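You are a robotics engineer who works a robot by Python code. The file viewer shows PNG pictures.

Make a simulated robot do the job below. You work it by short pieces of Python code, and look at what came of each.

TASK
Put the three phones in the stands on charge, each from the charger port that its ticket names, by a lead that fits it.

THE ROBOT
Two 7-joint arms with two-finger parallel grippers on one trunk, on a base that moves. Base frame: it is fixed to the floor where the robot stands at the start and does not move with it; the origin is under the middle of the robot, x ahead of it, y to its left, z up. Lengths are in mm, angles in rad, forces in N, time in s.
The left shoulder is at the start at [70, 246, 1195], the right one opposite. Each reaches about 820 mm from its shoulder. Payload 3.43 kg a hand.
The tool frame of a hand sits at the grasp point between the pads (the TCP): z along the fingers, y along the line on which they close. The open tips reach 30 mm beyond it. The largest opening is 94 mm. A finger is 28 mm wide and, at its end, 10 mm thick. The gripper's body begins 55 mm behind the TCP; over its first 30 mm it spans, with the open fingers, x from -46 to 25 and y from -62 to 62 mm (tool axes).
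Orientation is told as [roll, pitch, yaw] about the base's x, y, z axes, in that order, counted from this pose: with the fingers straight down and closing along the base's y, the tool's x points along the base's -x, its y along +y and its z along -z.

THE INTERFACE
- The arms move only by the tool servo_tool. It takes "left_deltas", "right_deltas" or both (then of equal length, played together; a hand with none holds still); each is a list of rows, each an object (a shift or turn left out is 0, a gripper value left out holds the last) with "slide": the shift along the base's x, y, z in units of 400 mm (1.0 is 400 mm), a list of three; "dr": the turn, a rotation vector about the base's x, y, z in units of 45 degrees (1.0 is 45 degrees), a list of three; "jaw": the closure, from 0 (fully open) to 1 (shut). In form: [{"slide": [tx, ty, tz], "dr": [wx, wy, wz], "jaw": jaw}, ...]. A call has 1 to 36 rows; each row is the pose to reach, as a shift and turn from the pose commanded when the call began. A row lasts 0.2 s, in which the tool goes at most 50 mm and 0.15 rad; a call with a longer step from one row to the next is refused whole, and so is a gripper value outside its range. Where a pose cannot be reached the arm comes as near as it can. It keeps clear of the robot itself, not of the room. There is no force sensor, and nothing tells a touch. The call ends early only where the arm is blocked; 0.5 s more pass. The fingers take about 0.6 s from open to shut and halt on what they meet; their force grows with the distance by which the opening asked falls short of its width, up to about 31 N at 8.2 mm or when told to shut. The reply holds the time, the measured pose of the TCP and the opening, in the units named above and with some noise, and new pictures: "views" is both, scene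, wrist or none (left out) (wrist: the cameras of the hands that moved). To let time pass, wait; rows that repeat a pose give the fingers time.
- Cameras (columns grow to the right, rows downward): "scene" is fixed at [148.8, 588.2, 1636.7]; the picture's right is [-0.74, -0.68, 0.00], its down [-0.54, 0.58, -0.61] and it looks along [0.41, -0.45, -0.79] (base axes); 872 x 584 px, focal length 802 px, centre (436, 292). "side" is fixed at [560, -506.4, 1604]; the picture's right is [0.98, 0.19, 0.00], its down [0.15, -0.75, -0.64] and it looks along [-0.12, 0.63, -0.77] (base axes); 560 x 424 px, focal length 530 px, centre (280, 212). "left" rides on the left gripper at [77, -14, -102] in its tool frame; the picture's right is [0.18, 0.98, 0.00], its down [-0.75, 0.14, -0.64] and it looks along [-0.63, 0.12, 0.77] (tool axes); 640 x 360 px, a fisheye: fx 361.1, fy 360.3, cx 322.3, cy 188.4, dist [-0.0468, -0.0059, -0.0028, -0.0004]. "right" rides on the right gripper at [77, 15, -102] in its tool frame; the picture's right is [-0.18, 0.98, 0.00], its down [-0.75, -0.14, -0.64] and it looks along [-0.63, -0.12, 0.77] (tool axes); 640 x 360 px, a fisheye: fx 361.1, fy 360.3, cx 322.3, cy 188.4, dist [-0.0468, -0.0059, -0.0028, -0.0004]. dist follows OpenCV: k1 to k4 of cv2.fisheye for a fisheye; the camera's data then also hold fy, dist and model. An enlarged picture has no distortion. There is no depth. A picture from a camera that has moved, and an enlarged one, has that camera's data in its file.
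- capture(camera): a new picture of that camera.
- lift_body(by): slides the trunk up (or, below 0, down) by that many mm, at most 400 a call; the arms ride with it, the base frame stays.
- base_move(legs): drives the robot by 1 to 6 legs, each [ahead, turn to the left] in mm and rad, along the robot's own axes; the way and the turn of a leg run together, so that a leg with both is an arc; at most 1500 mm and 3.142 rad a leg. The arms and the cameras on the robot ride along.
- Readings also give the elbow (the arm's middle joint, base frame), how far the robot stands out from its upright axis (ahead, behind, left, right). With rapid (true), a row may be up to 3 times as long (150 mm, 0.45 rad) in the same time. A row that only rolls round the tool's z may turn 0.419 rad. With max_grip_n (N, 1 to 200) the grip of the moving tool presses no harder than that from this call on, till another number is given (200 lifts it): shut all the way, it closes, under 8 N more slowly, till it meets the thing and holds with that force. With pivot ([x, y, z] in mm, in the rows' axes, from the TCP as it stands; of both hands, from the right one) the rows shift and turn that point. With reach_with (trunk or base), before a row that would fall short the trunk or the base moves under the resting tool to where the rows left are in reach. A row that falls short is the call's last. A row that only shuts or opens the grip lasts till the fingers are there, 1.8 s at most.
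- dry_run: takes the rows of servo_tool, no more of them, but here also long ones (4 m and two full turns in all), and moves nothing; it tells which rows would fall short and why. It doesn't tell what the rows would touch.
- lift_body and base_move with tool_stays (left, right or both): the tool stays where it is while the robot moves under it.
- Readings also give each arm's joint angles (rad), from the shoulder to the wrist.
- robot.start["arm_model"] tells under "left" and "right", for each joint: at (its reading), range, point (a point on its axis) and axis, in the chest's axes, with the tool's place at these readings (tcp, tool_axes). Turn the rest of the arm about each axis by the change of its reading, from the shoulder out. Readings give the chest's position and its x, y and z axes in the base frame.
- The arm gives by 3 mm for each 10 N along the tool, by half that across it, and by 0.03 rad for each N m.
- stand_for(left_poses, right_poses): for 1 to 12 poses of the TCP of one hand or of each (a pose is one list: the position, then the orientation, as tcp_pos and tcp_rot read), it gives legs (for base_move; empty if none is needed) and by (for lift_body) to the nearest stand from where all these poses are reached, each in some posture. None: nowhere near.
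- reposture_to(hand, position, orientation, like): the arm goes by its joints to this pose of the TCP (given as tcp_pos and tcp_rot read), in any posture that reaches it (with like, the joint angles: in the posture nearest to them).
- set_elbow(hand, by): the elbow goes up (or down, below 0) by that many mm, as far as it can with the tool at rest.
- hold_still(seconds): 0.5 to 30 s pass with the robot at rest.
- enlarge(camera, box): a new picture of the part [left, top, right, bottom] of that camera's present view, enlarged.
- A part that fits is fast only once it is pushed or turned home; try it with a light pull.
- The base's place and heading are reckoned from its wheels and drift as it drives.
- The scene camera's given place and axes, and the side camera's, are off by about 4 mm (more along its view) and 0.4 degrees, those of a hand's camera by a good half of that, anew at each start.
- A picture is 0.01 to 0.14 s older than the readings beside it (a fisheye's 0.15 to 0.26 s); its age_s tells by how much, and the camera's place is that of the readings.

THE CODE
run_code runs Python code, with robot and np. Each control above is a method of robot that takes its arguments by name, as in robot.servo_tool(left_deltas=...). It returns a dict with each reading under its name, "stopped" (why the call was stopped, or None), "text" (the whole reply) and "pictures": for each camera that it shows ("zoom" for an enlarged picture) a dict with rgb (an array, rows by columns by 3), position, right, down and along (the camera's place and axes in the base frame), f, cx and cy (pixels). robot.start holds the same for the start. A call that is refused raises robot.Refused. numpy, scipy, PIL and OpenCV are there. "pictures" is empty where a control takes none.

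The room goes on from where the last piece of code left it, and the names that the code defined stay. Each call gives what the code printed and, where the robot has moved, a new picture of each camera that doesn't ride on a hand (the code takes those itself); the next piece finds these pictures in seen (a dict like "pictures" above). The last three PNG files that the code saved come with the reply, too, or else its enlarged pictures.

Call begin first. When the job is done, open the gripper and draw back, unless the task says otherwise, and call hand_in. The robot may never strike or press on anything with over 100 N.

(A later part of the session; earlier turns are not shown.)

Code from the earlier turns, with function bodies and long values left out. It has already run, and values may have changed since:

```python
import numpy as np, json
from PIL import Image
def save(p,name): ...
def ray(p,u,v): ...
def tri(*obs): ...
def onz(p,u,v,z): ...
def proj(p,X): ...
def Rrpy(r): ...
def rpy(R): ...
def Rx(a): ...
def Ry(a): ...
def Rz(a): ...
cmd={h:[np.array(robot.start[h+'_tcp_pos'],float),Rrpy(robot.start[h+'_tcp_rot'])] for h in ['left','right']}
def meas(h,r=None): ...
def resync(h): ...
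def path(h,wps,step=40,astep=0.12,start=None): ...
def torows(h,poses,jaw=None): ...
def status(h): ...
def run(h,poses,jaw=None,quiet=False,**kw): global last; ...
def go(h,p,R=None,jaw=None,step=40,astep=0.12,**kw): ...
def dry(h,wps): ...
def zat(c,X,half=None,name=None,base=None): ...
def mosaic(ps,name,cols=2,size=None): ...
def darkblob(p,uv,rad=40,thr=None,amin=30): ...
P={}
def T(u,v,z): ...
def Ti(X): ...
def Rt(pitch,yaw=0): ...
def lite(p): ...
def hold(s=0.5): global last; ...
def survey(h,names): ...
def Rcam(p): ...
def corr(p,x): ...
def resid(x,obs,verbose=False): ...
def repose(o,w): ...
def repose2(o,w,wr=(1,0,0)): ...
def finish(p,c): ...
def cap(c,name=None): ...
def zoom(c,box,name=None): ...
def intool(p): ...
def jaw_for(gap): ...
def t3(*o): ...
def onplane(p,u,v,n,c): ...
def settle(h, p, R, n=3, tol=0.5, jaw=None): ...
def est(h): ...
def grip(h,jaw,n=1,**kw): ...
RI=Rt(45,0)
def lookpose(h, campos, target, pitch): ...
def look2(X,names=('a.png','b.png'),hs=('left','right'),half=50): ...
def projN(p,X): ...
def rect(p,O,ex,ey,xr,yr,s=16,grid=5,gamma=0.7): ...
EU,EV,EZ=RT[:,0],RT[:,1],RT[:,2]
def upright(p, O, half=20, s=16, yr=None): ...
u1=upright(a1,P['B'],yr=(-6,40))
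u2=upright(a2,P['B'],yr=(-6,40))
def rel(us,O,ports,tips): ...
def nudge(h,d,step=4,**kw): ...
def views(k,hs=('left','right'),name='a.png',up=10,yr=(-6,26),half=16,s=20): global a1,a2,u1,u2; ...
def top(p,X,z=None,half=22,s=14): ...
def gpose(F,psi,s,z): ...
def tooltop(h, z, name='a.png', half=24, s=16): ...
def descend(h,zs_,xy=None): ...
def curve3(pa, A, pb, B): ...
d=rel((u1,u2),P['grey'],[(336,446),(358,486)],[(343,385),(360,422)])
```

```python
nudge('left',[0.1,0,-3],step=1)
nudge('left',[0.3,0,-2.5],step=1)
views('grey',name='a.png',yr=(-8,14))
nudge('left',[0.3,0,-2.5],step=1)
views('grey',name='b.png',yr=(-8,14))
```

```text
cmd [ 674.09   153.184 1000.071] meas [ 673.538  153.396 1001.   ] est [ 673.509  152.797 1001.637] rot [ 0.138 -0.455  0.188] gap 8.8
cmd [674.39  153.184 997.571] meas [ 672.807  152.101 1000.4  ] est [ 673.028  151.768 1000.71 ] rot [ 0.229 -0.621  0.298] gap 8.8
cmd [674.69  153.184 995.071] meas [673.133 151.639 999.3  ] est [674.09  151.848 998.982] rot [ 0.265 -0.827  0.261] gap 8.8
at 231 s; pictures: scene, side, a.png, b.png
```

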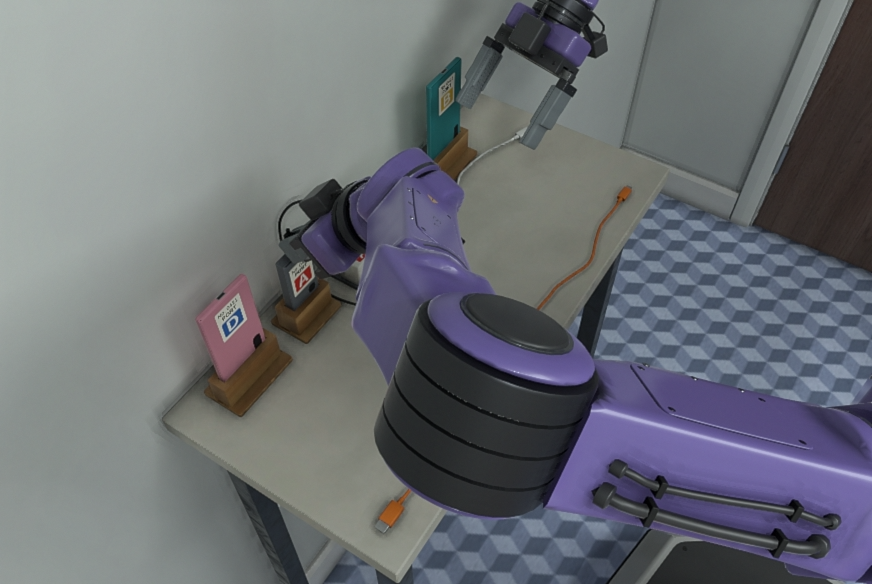

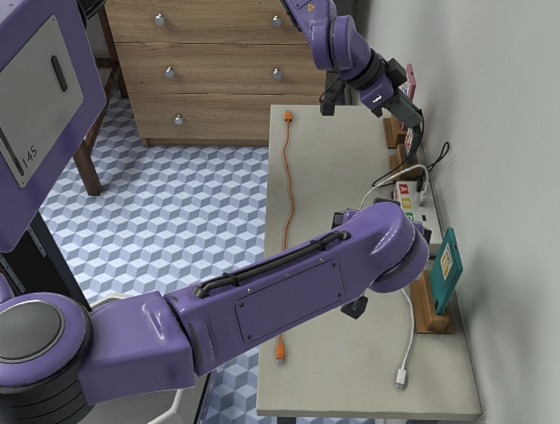

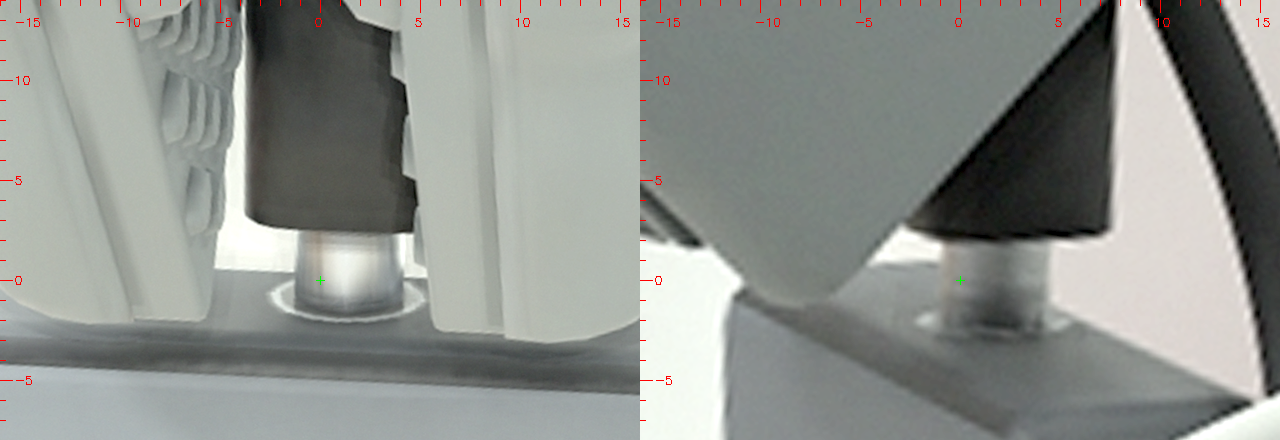

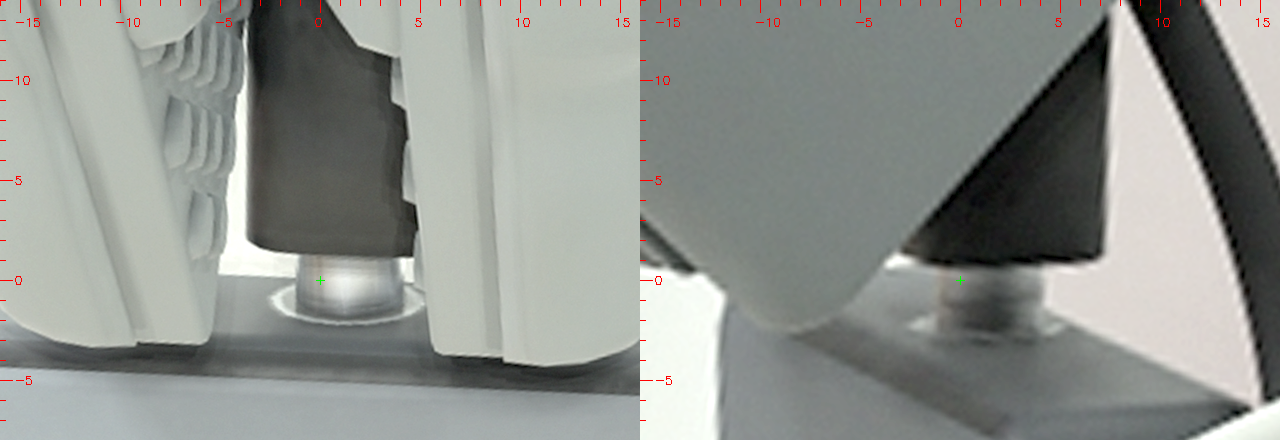

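```python
nudge('left',[0.6,0,-2],step=1)
views('grey',name='a.png',yr=(-8,14))
nudge('left',[0.3,0,-2],step=1)
views('grey',name='b.png',yr=(-8,14))
```

```text
cmd [675.29  153.184 993.071] meas [672.858 152.397 995.   ] est [673.763 152.268 996.009] rot [ 0.235 -0.62   0.207] gap 8.8
cmd [675.59  153.184 991.071] meas [673.762 152.342 995.7  ] est [673.996 152.388 995.712] rot [ 0.212 -0.769  0.241] gap 8.8
at 234 s; pictures: scene, side, a.png, b.png
```

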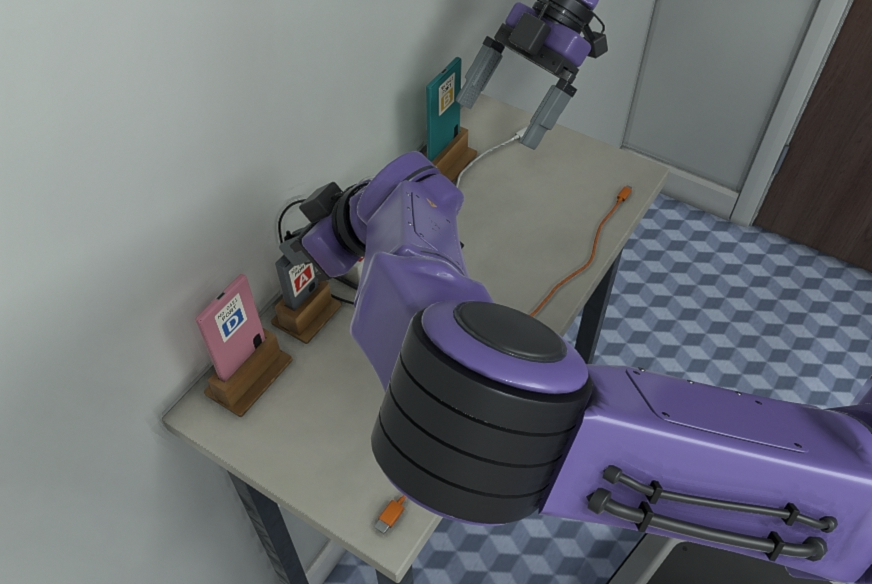

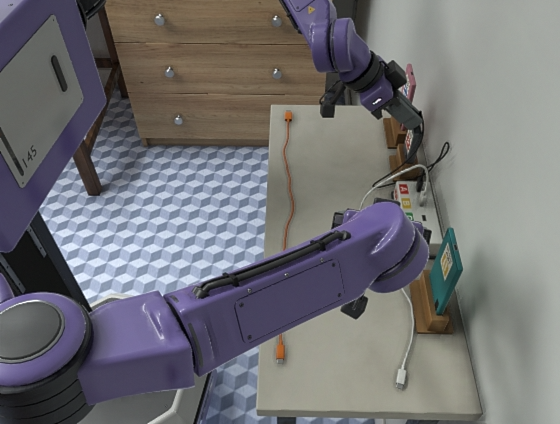

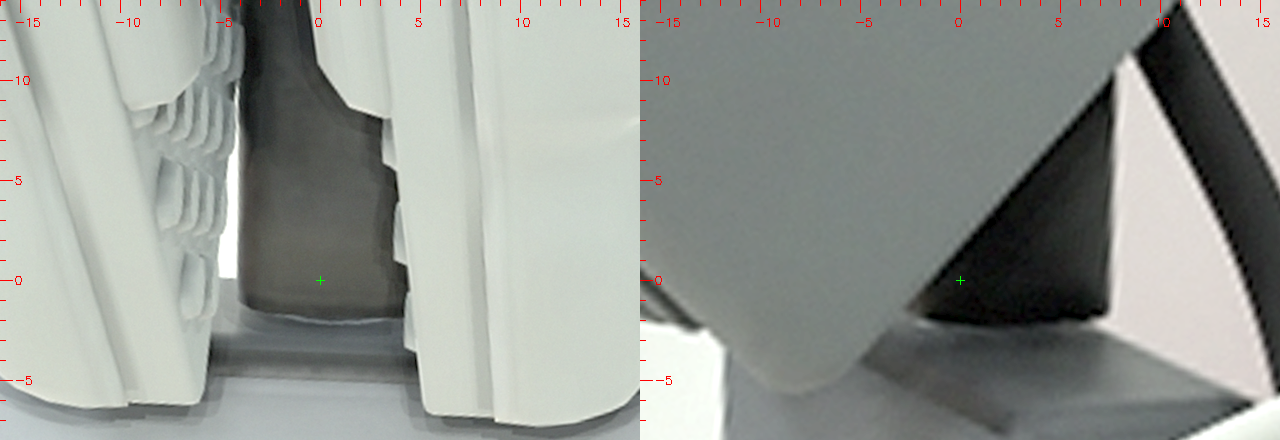

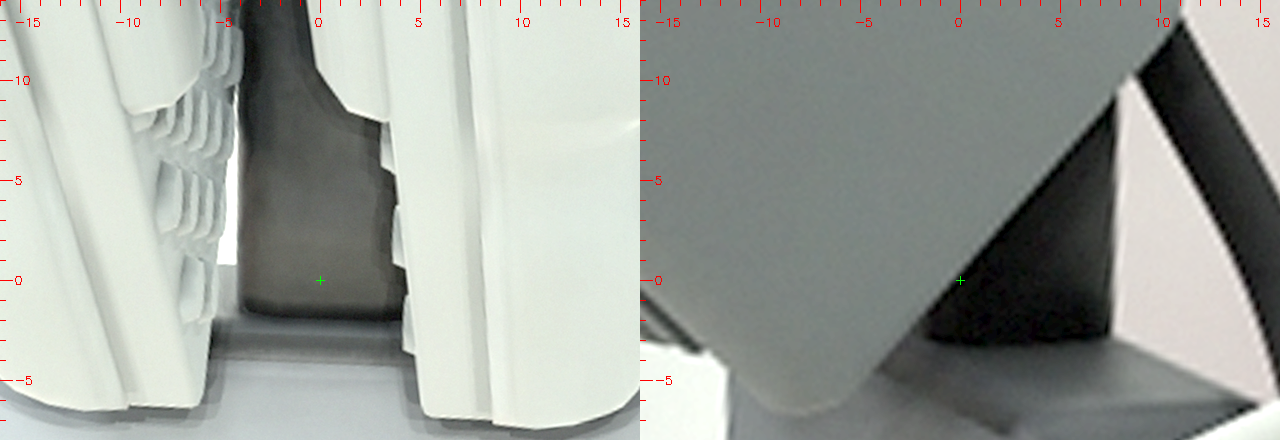

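```python
nudge('left',[0.15,0,-1.5],step=1)
go('left',T(674.2,152.9,995.8),step=2);hold()
nudge('left',[0,0,1.8],step=1)
views('grey',name='a.png',yr=(-8,14))
nudge('left',[0,0,-2.2],step=1)
grip('left',jaw_for(17),n=3)
go('left',T(648,153,1008),step=6)
go('left',T(600,170,1050),step=20);hold()
views('grey',name='b.png',yr=(-10,34),half=25,s=13)
```

```text
cmd [675.74  153.184 989.571] meas [673.993 152.505 995.7  ] est [674.21  152.615 995.68 ] rot [ 0.144 -0.76   0.185] gap 8.8
left t 236.2 pos [638.4 265.  996. ] err [ 0.063 -0.424  0.2  ] roterr [ 0.175 -0.063  0.217] gap 8.8 q [ 2.145  0.733  0.686  1.785 -1.932 -0.909  1.799] elbow [274.2, 425.9, 1289.5]
cmd [674.2 152.9 997.6] meas [674.703 153.093 997.7  ] est [675.196 152.501 997.955] rot [ 0.145 -0.084  0.275] gap 8.8
cmd [674.2 152.9 995.4] meas [674.112 153.195 995.   ] est [674.014 153.421 995.609] rot [ 0.172 -0.245  0.243] gap 8.8
left t 240.2 pos [638.6 266.2 994. ] err [ 0.263  0.776 -1.4  ] roterr [ 0.165 -0.239  0.234] gap 16.7 q [ 2.143  0.735  0.682  1.787 -1.936 -0.906  1.803] elbow [274.2, 426.2, 1284.5]
left t 241.7 pos [ 611.6  259.2 1008.1] err [-0.902 -1.863  0.1  ] roterr [ 0.165 -0.239  0.234] gap 16.7 q [ 2.218  0.78   0.665  1.908 -1.93  -0.97   1.85 ] elbow [259.1, 436.1, 1295.2]
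left t 243.0 pos [ 563.8  268.4 1051. ] err [ 1.491 -1.245  1.   ] roterr [ 0.184 -0.352  0.234] gap 16.7 q [ 2.429  0.923  0.611  2.115 -1.838 -1.084  1.82 ] elbow [211.8, 469.1, 1310.8]
at 244 s; pictures: scene, side, a.png, b.png
```

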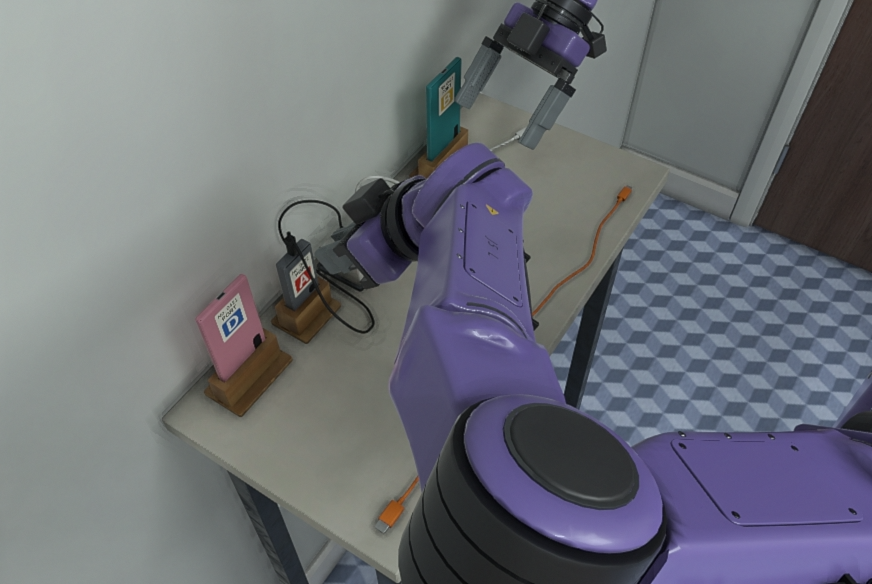

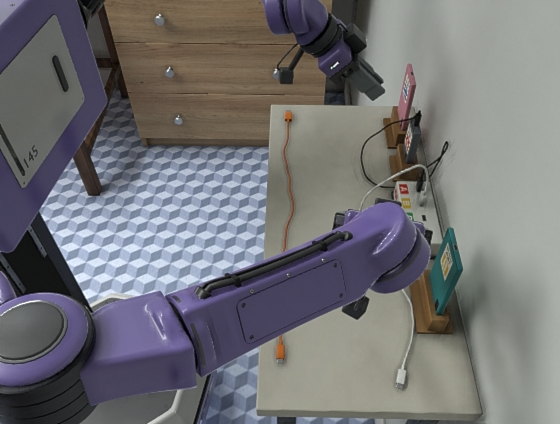

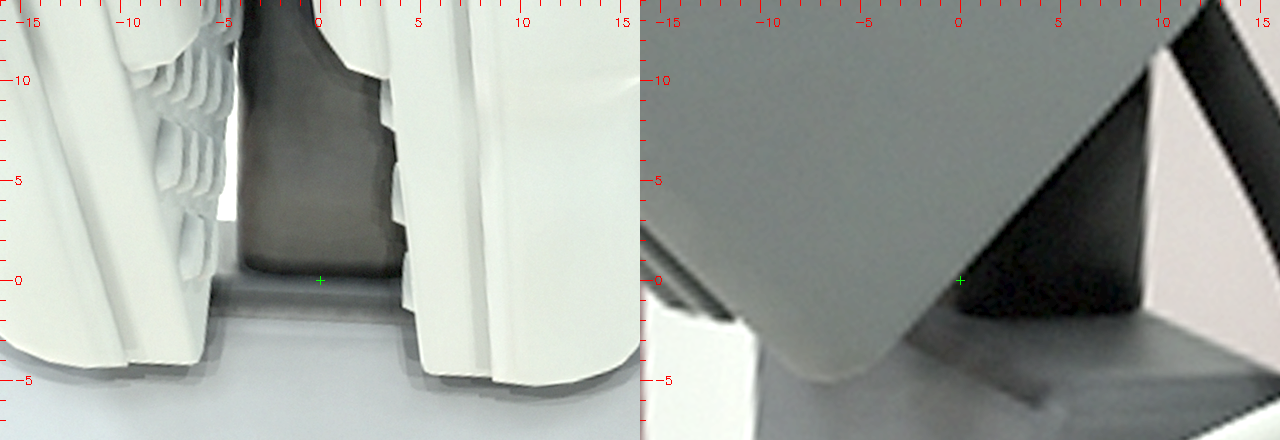

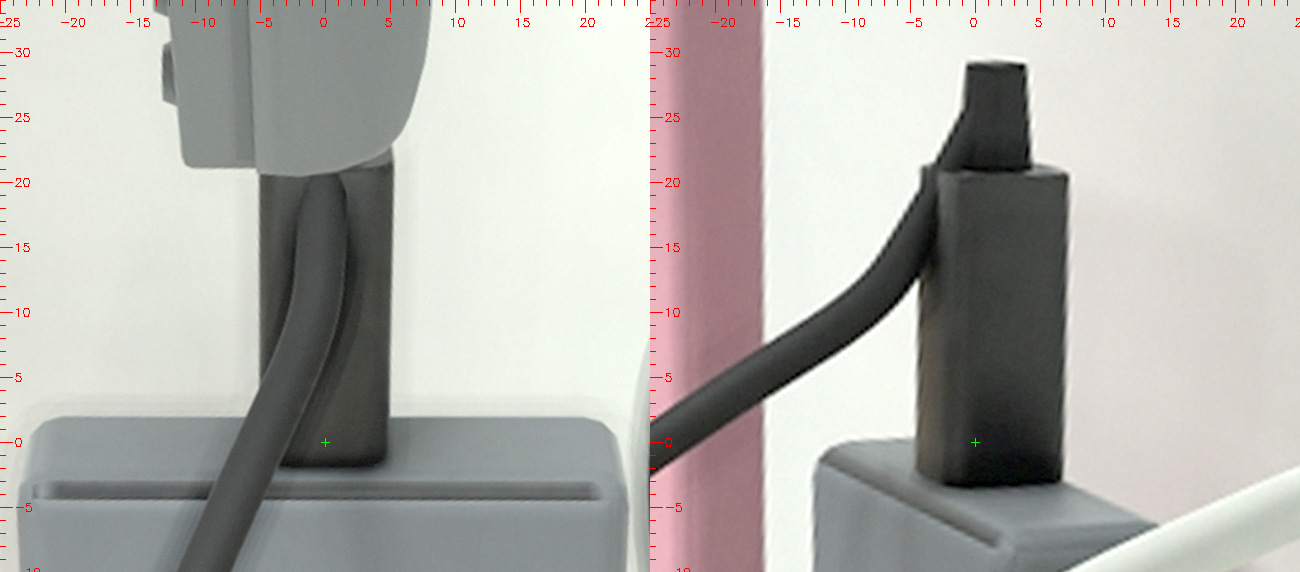

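```python
run('right',path('right',[(T(500,-250,1090),Rt(25,50)),(T(330,-400,1150),Rt(0,30))],step=35))
pg,RG=gpose((464,318),90,34,882)
wps=[(T(520,240,1050),Rt(0,-45)),(pg+[0,0,80],RG)]
dry('left',wps+[(pg,RG)])
run('left',path('left',wps,step=30),jaw=jaw_for(30))
go('left',pg+[0,0,25],RG,step=12);hold()
fr=tooltop('left',857.5)
zoom('side',[330,90,490,400],'b.png');
```

```text
right t 246.5 pos [ 395.  -339.9 1149.2] err [ 1.732 -1.906 -0.8  ] roterr [0.286 0.015 0.193] gap 93.8 q [ 2.719  1.333  0.819  2.065 -0.38  -2.244  0.789] elbow [127.5, -524.5, 1252.8]
every row is in reach
left t 251.0 pos [407.6 358.1 962.6] err [-1.29  -0.733  0.6  ] roterr [-0.142  0.017  0.084] gap 29.9 q [ 2.288  0.689  0.471  2.073 -0.963 -1.92   0.3  ] elbow [260.5, 421.3, 1314.7]
left t 252.5 pos [409.9 357.4 907.2] err [ 1.01  -1.433  0.2  ] roterr [ 0.041 -0.034 -0.055] gap 29.9 q [ 2.107  0.653  0.485  1.998 -1.086 -1.824  0.326] elbow [289.2, 410.8, 1281.4]
tool [464.83  282.713 906.532] psi 89.98377015579436 px: x=(c/16-24), y=50-r/16
at 253 s; pictures: scene, side, a.png, b.png
```

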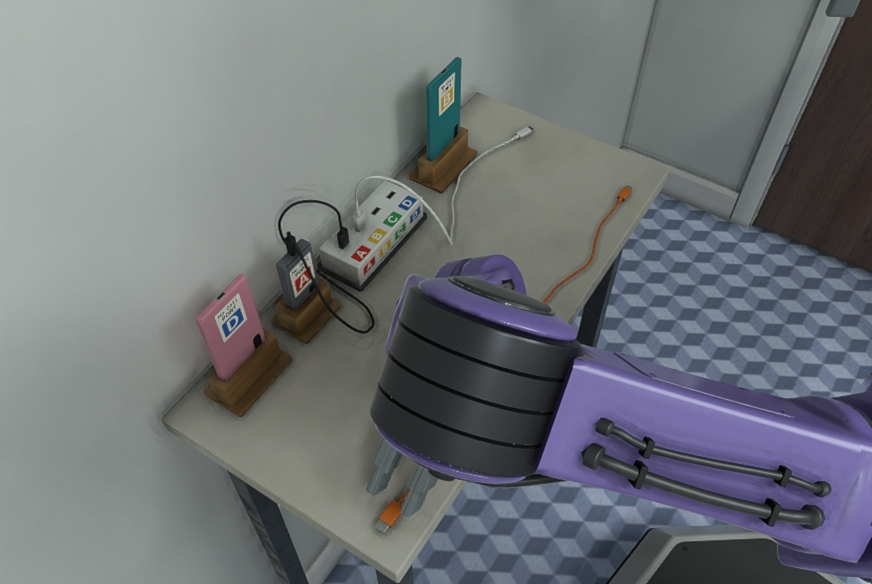

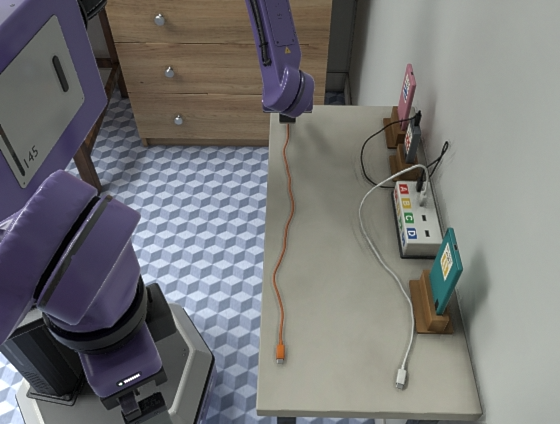

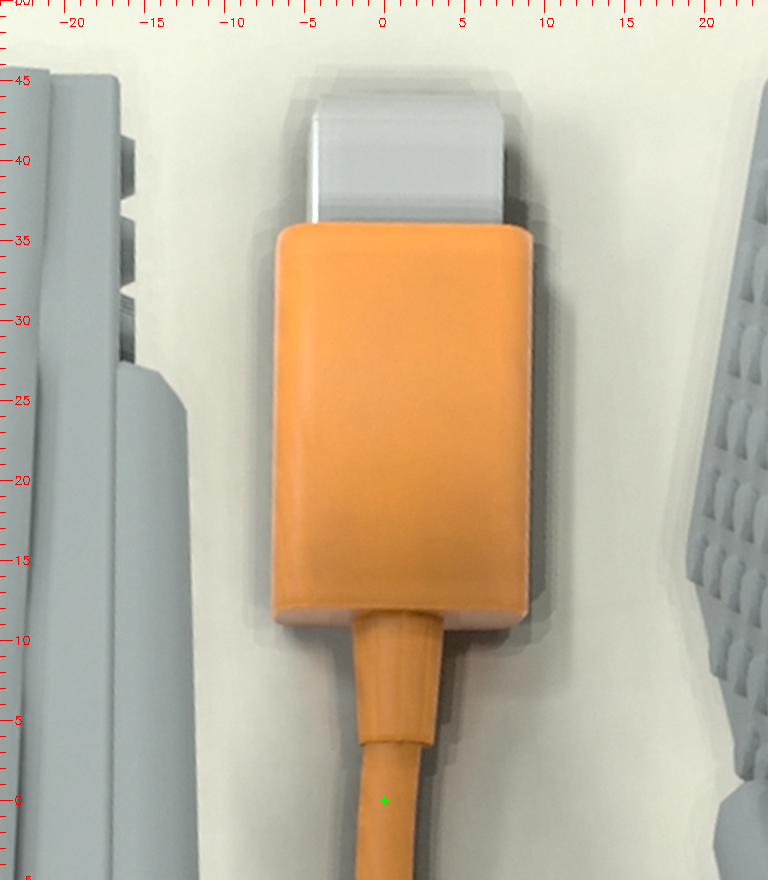

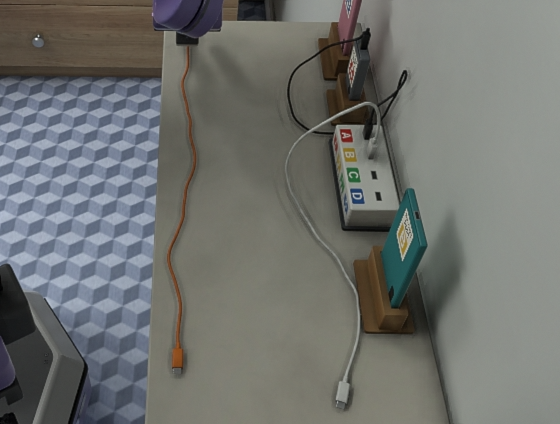

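```python
O,side,t=fr
RG=Rt(-45,-90.5)
go('left',cmd['left'][0]+1.1*side+1.0*t+[0,0,-12],RG,step=5)
descend('left',[888,884,883,882,881])
fr=tooltop('left',857.5)
Sc=cap('scene');Dc=cap('side')
curve3(Sc,[(357,200),(359,183),(372,177),(390,180),(410,190),(428,206),(443,225),(452,243),(453,215),(456,188),(465,168),(490,150)],Dc,[(425,195),(428,180),(428,170),(421,164),(410,167),(395,176),(380,184),(368,193),(361,204),(360,215),(364,228),(375,248),(390,268),(403,286),(411,302),(413,325),(409,345),(403,365)])
```

```text
left t 254.0 pos [410.  359.4 894.3] err [ 0.196 -0.605 -0.7  ] roterr [-0.086  0.027  0.125] gap 29.9 q [ 2.072  0.648  0.483  1.981 -1.122 -1.798  0.319] elbow [293.9, 408.4, 1274.3]
888 meas [463.729 284.724 888.2  ] est [464.004 283.863 888.003] [-0.124 -0.078  0.012]
884 meas [463.203 284.612 884.3  ] est [463.576 284.844 883.577] [-0.058 -0.08  -0.005]
883 meas [464.688 285.573 883.3  ] est [463.883 285.701 883.51 ] [-0.117 -0.031  0.123]
882 meas [464.175 284.951 881.3  ] est [463.965 285.344 881.961] [-0.104 -0.064  0.063]
881 meas [464.175 284.951 880.4  ] est [464.42  285.011 880.565] [-0.028  0.013  0.001]
tool [464.42  285.011 880.565] psi 89.5005507372853 px: x=(c/16-24), y=50-r/16
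(357, 200) [[704.0, 29.0, 938.0], [686.0, 49.0, 966.0]]
(359, 183) [[699.0, 28.0, 969.0], [695.0, 32.0, 975.0]]
(372, 177) [[695.0, 7.0, 964.0], [679.0, 27.0, 988.0]]
(390, 180) [[660.0, 19.0, 987.0]]
(410, 190) [[638.0, 10.0, 976.0]]
(428, 206) [[615.0, 7.0, 959.0]]
(443, 225) [[597.0, 3.0, 934.0], [646.0, -74.0, 835.0], [692.0, -146.0, 742.0]]
(452, 243) [[599.0, -21.0, 878.0], [689.0, -169.0, 681.0]]
(453, 215) [[592.0, -11.0, 941.0], [631.0, -75.0, 862.0], [685.0, -164.0, 752.0]]
(456, 188) [[595.0, -23.0, 974.0], [656.0, -122.0, 859.0], [675.0, -155.0, 822.0]]
(465, 168) [[594.0, -39.0, 994.0], [659.0, -150.0, 872.0], [666.0, -162.0, 860.0]]
(490, 150) [[578.0, -69.0, 1006.0], [612.0, -132.0, 942.0], [658.0, -217.0, 856.0]]
at 259 s; pictures: scene, side, a.png
```

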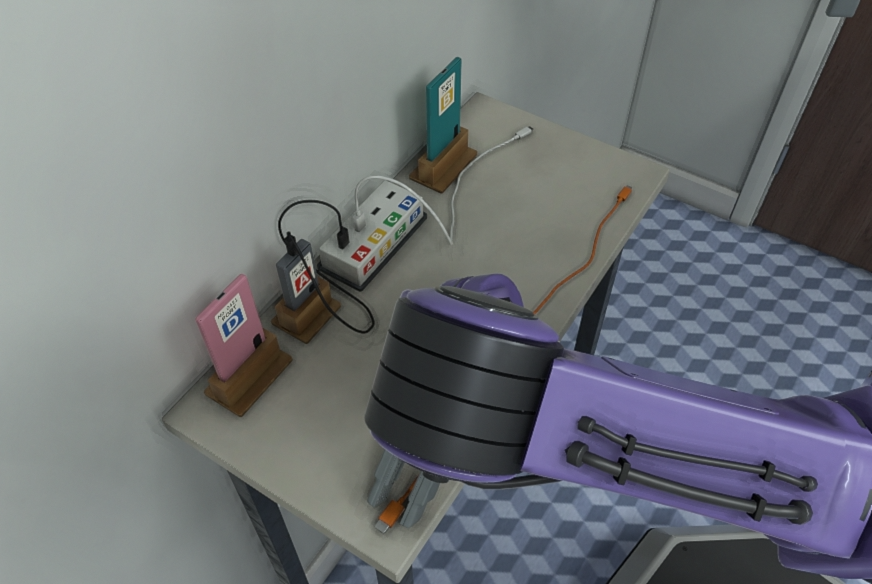

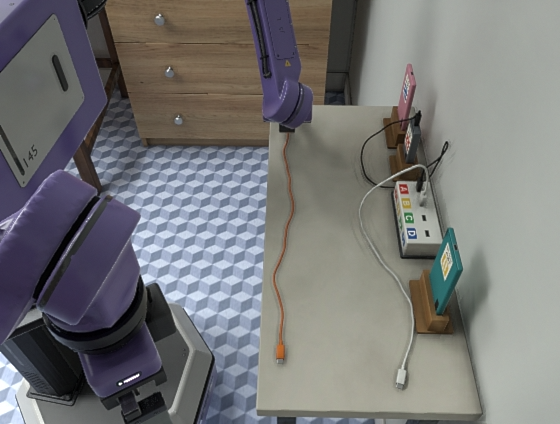

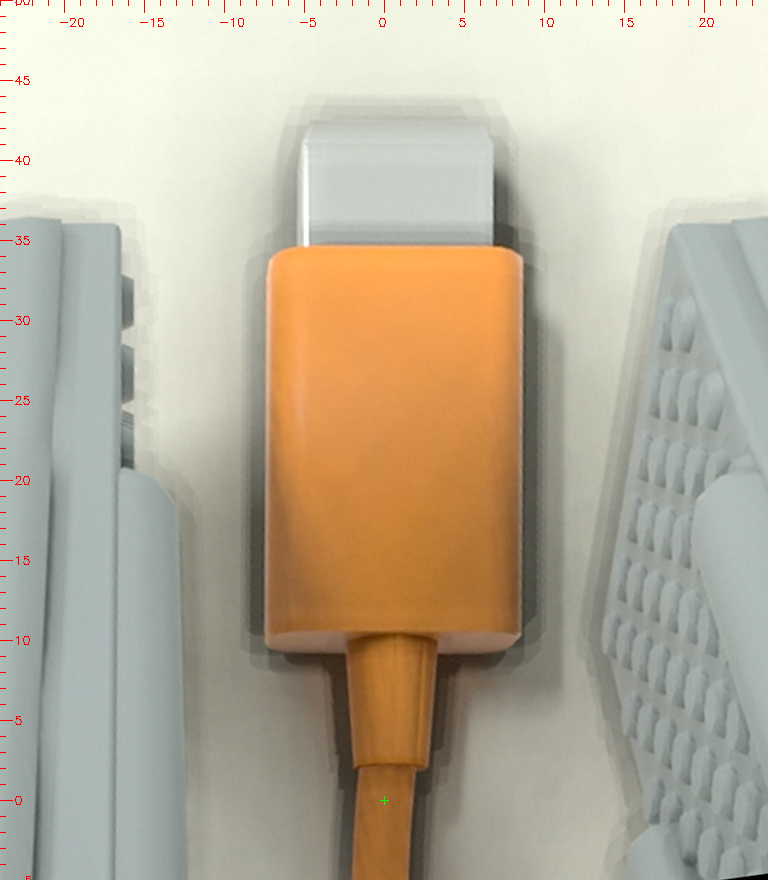

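```python
O,side,t=fr
p=cmd['left'][0]+0.5*side-0.5*t;p[2]=882.0
go('left',p,quiet=True);hold()
grip('left',jaw_for(21),quiet=True)
grip('left',1.0,n=4);hold()
tooltop('left',857.5,'a.png')
wps=[(T(475,265,930),RG),(T(510,200,1010),Rt(-20,-90)),(T(545,120,1060),Rt(25,-75)),(T(580,30,1070),Rt(48,-45))]
dry('left',wps+[(T(640,-45,1050),Rt(50,0)),(T(678,-38,925),RI)])
run('left',path('left',wps,step=22,astep=0.09));hold()
```

```text
left t 262.0 pos [409.2 358.4 879.7] err [-1.178 -1.193 -2.3  ] roterr [-0.023 -0.004  0.028] gap 14.7 q [ 2.019  0.644  0.499  1.958 -1.148 -1.787  0.332] elbow [298.0, 410.1, 1262.4]
tool [464.589 284.516 880.177] psi 89.52702455516449 px: x=(c/16-24), y=50-r/16
every row is in reach
left t 268.5 pos [ 566.   126.  1069.8] err [-0.43  -2.284 -0.2  ] roterr [ 0.08  -0.284  0.219] gap 14.7 q [ 2.199  0.892  0.904  2.032 -1.669 -0.618  0.876] elbow [244.5, 456.9, 1286.5]
at 269 s; pictures: scene, side, a.png
```

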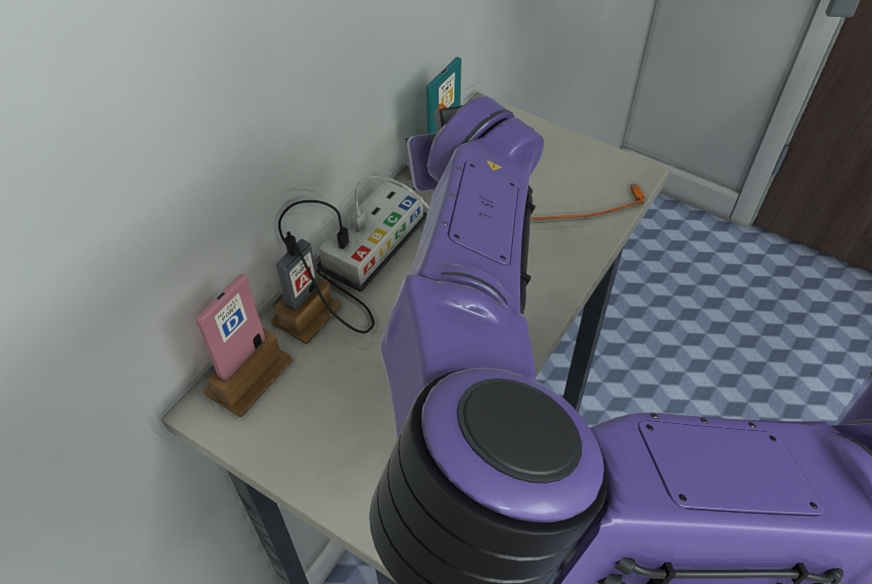

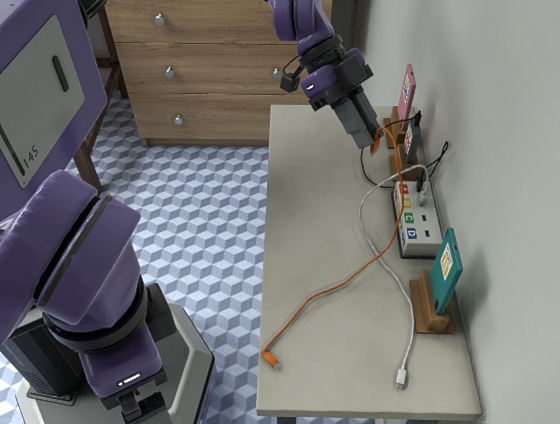

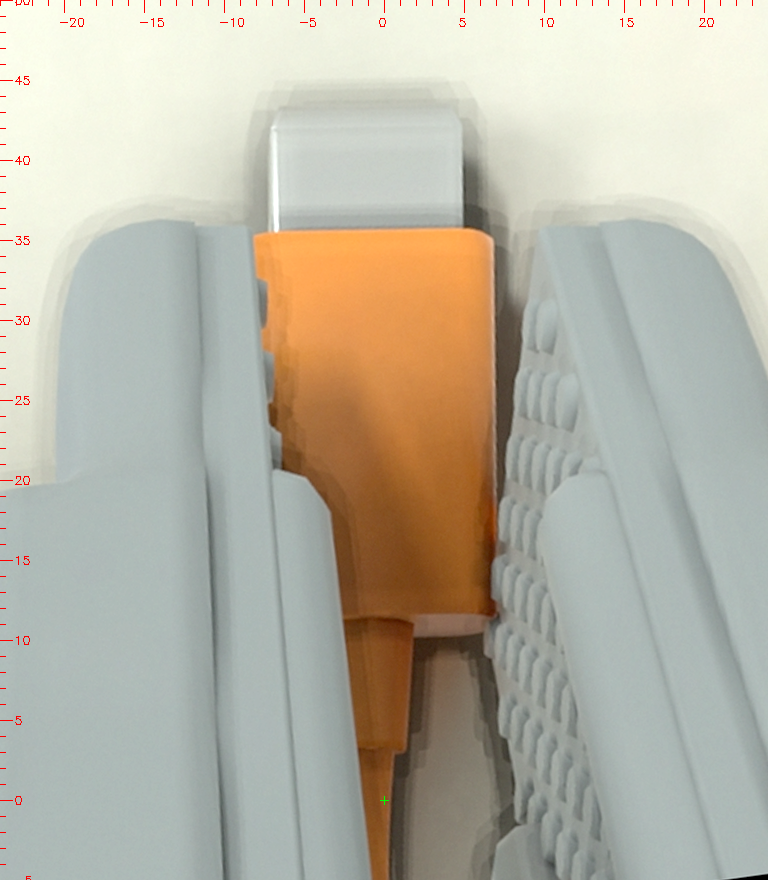

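```python
zs_=zoom('side',[235,325,315,385],'a.png')
Xo=onz(cap('side'),271,359,855);print(Ti(Xo))
Xo=T(*np.round(Ti(Xo)))
z2_=zat('scene',Xo)
mosaic([top(zs_,Xo,half=30,s=10),top(z2_,Xo,half=30,s=10)],'b.png')
```

```text
[ 444.899 -254.808  855.   ]
origin [ 445. -255.  855.]
origin [ 445. -255.  855.]
at 269 s; pictures: a.png, b.png
```

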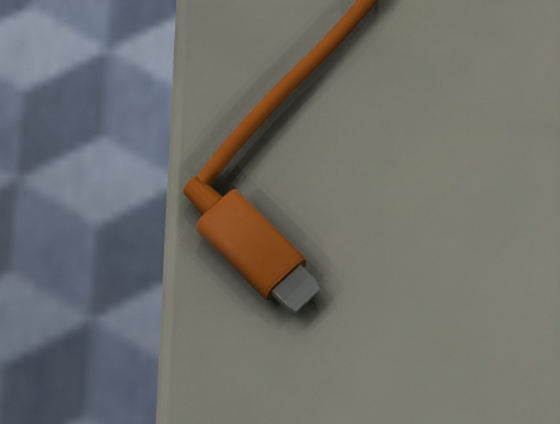

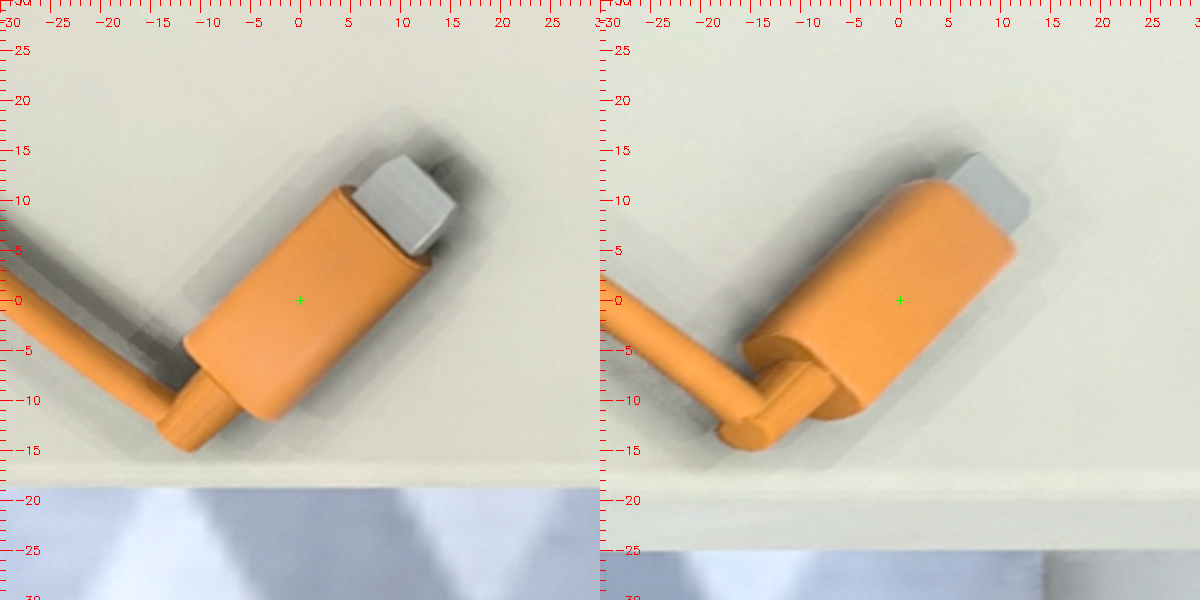

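```python
RV=Rt(0,-45);pq=T(445+2,-255-2,883)
wps=[(T(420,-300,1060),Rt(0,-10)),(pq+[0,0,50],RV)]
dry('right',wps+[(pq,RV)])
run('right',path('right',wps,step=30),jaw=jaw_for(30))
go('right',pq+[0,0,18],step=10);hold()
c1=zat('right',Xo,half=60,name='a.png')
pe,Re=c1['tool'];t=T(np.cos(np.radians(-45)),np.sin(np.radians(-45)),0);side=np.cross(t,EZ)
print(Ti(pe))
Image.fromarray(rect(c1,np.array([pe[0],pe[1],855]),side,t,(-24,24),(-28,24),s=14)).save('b.png')
```

```text
every row is in reach
right t 272.0 pos [ 485.9 -177.1  932.7] err [ 1.679  0.066 -0.3  ] roterr [-0.006 -0.207 -0.094] gap 30.0 q [ 2.133  0.59   0.712  1.848 -0.887 -1.155  1.873] elbow [298.7, -389.4, 1296.5]
right t 273.3 pos [ 485.  -178.5  899.9] err [ 0.779 -1.334 -1.1  ] roterr [-0.006 -0.207 -0.094] gap 30.0 q [ 2.068  0.574  0.696  1.833 -0.958 -1.093  1.876] elbow [303.3, -388.0, 1280.3]
[ 447.252 -258.13   900.913]
at 274 s; pictures: scene, side, a.png, b.png
```

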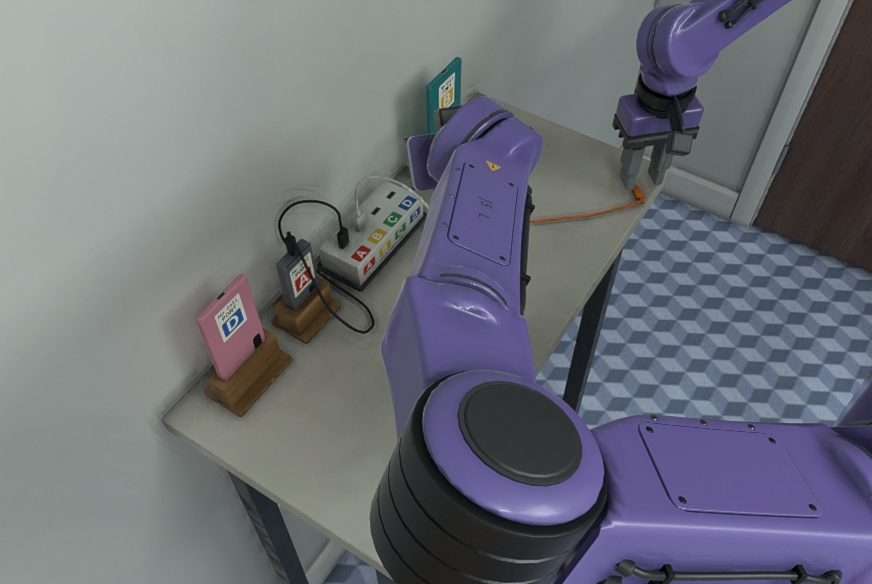

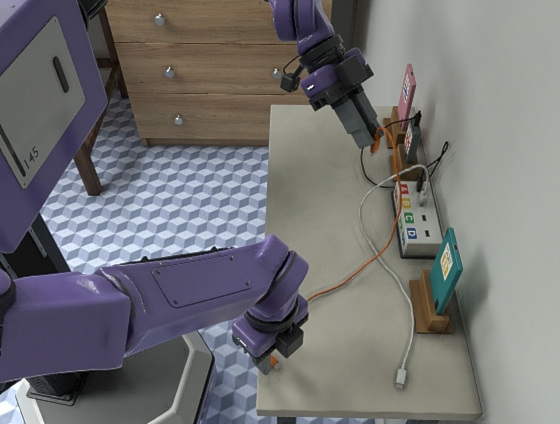

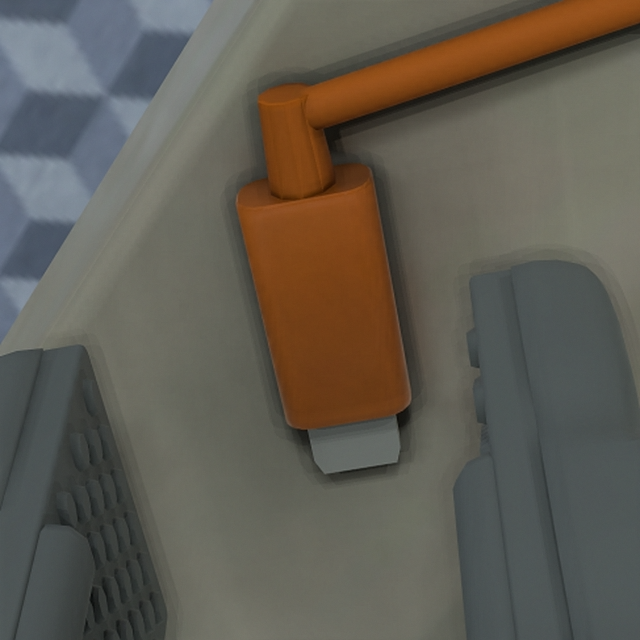

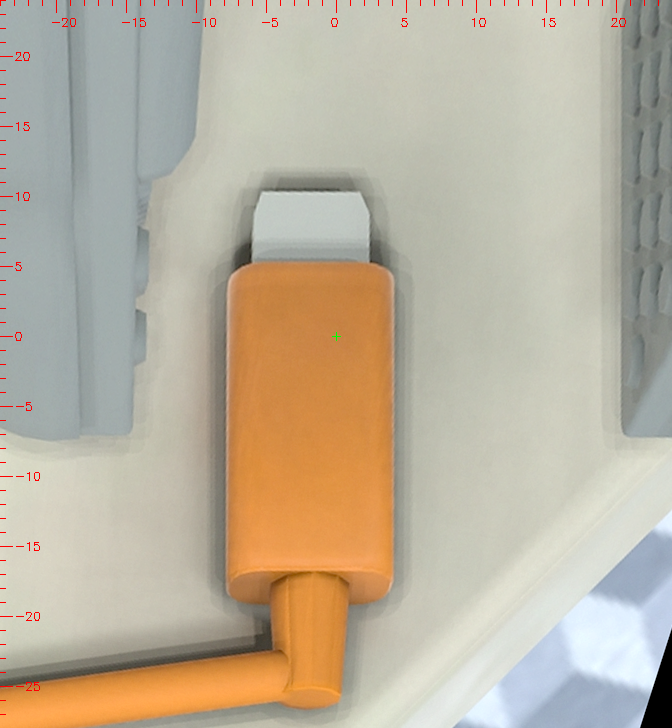

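```python
go('right',cmd['right'][0]-1.8*side-3*t,step=5,quiet=True)
descend('right',[890,885,883,882,881])
p=cmd['right'][0].copy();p[2]=882.6;go('right',p,quiet=True)
grip('right',jaw_for(16),quiet=True)
grip('right',1.0,n=4);hold()
go('right',T(465,-245,905),step=10);hold()
cap('right','a.png');
```

```text
890 meas [ 445.316 -253.699  890.3  ] est [ 446.12  -254.089  889.971] [ 0.125 -0.319  0.023]
885 meas [ 446.203 -253.852  884.5  ] est [ 446.88  -254.124  884.85 ] [ 0.061 -0.281  0.095]
883 meas [ 445.673 -254.572  883.5  ] est [ 446.239 -254.005  883.186] [ 0.113 -0.215  0.111]
882 meas [ 446.383 -253.985  882.2  ] est [ 446.556 -253.628  881.783] [ 0.07  -0.324  0.063]
881 meas [ 445.741 -254.178  879.8  ] est [ 446.093 -254.052  880.209] [ 0.079 -0.256  0.101]
right t 282.5 pos [ 482.5 -174.9  881.8] err [-0.307 -0.934 -0.8  ] roterr [ 0.074 -0.193  0.021] gap 10.8 q [ 2.033  0.548  0.681  1.819 -0.991 -1.042  1.88 ] elbow [311.2, -381.3, 1274.7]
right t 284.4 pos [ 502.2 -162.9  904.6] err [ 2.284 -0.622 -0.4  ] roterr [-0.019 -0.127  0.02 ] gap 10.8 q [ 2.051  0.508  0.717  1.756 -0.897 -1.103  1.854] elbow [311.5, -371.5, 1280.6]
at 285 s; pictures: scene, side, a.png
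```

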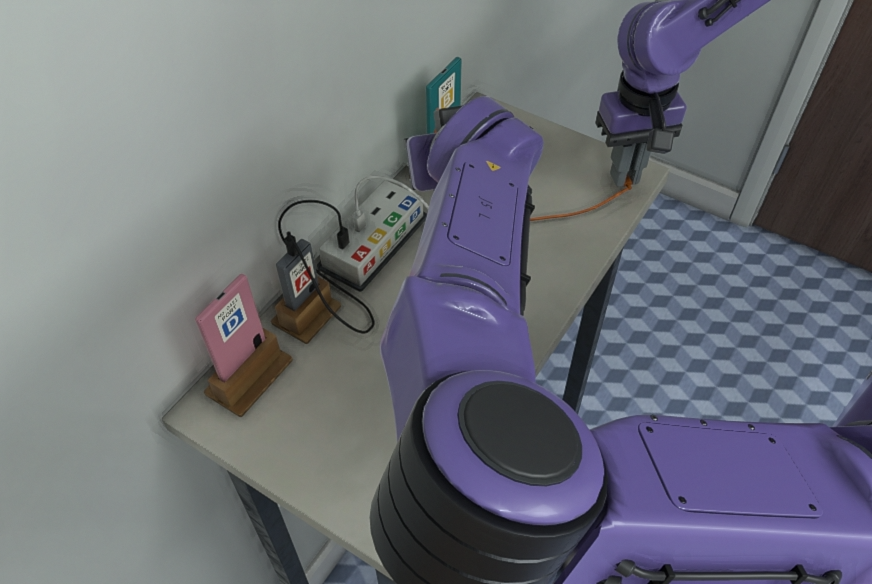

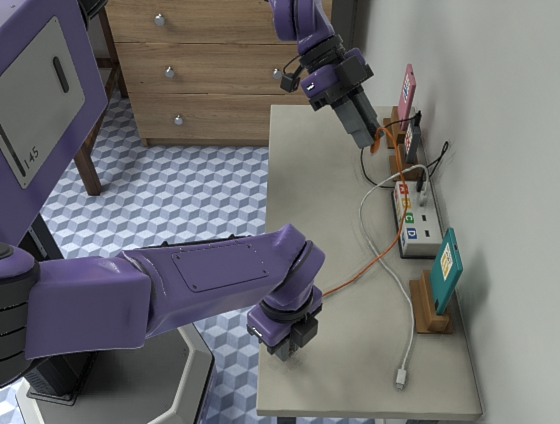

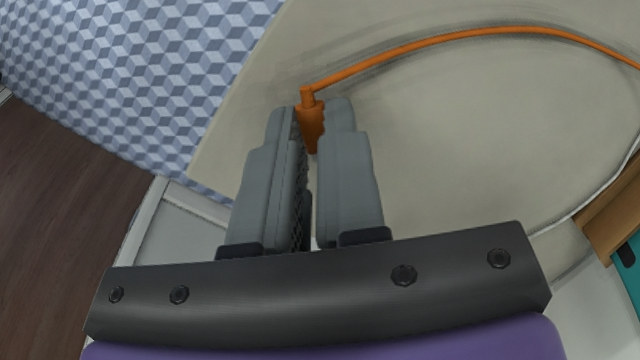

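```python
wps=[(T(490,-265,940),Rt(10,0)),(T(520,-290,935),Rt(45,38))]
dry('right',wps)
run('right',path('right',wps,step=20,astep=0.09))
run('left',path('left',[(T(600,30,1090),Rt(55,0)),(T(640,-45,1060),Rt(52,0))],step=15,astep=0.07));hold()
cap('right','a.png');cap('left','b.png');
```

```text
every row is in reach
right t 289.2 pos [ 561.2 -197.8  934.6] err [-0.573 -0.541 -0.4  ] roterr [0.053 0.007 0.197] gap 10.8 q [ 1.794  1.075  0.983  1.869 -1.333 -0.445 -0.065] elbow [228.1, -489.0, 1202.3]
left t 293.5 pos [ 638.5   63.3 1061.2] err [ 0.18  -1.291  1.2  ] roterr [-0.065 -0.036 -0.035] gap 14.7 q [ 2.049  0.297  1.     1.646 -1.749 -1.306  2.112] elbow [329.3, 306.1, 1298.1]
at 294 s; pictures: scene, side, a.png, b.png
```

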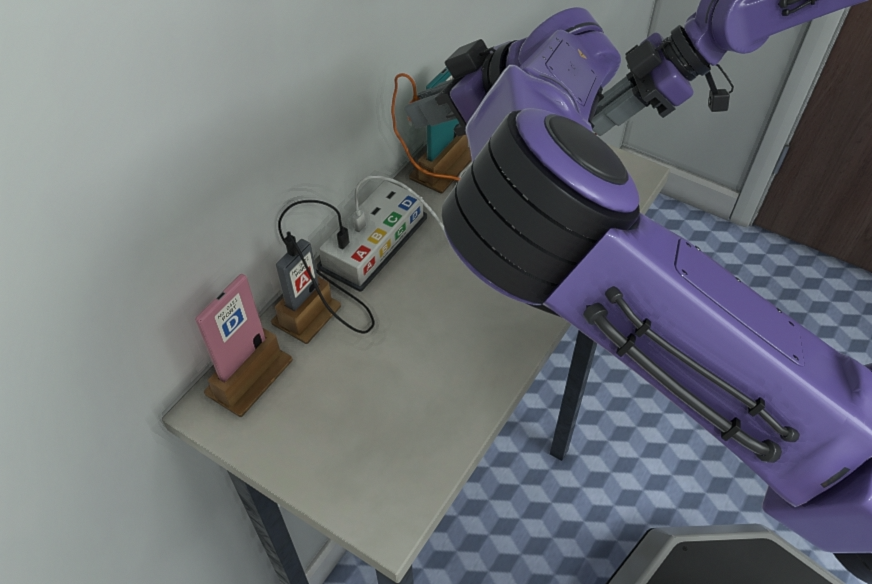

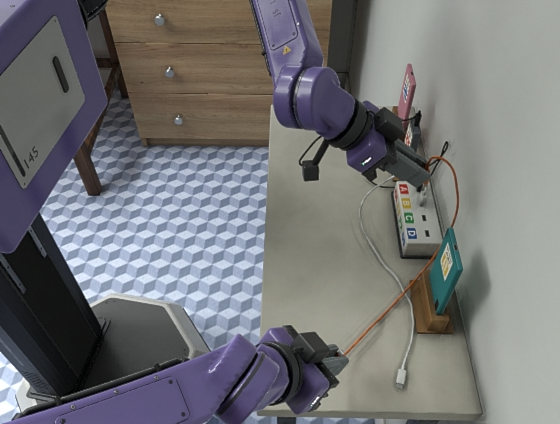

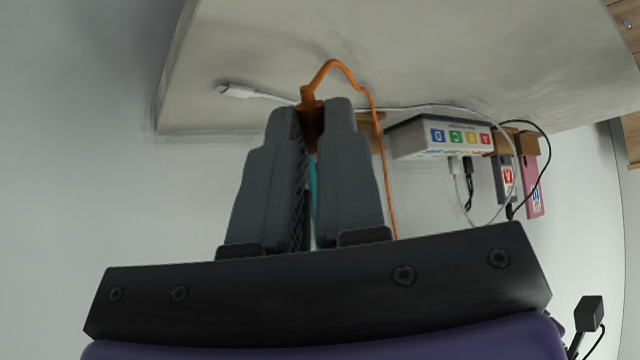

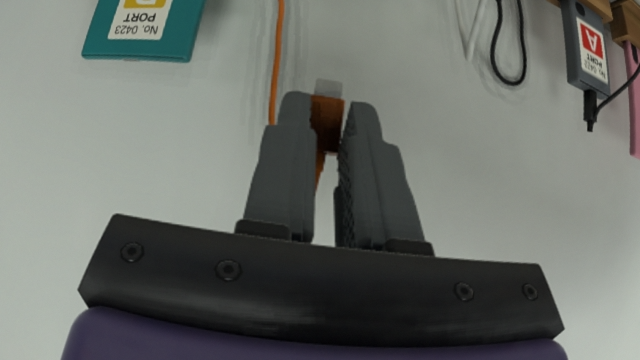

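```python
run('left',path('left',[(T(660,-52,1005),Rt(50,0)),(T(675,-50,968),RI),(T(678,-38.2,957),RI)],step=8,astep=0.05));hold()
views('D',up=18,yr=(-6,40),half=20,s=16)
cap('left','b.png');cap('right','c.png');
```

```text
left t 297.7 pos [675.2  76.1 955.7] err [ 0.591 -1.659 -1.3  ] roterr [-0.014  0.079  0.169] gap 14.7 q [ 1.824  0.237  0.956  1.396 -1.803 -1.121  1.967] elbow [348.2, 290.2, 1234.8]
at 298 s; pictures: scene, side, a.png, b.png, c.png
```

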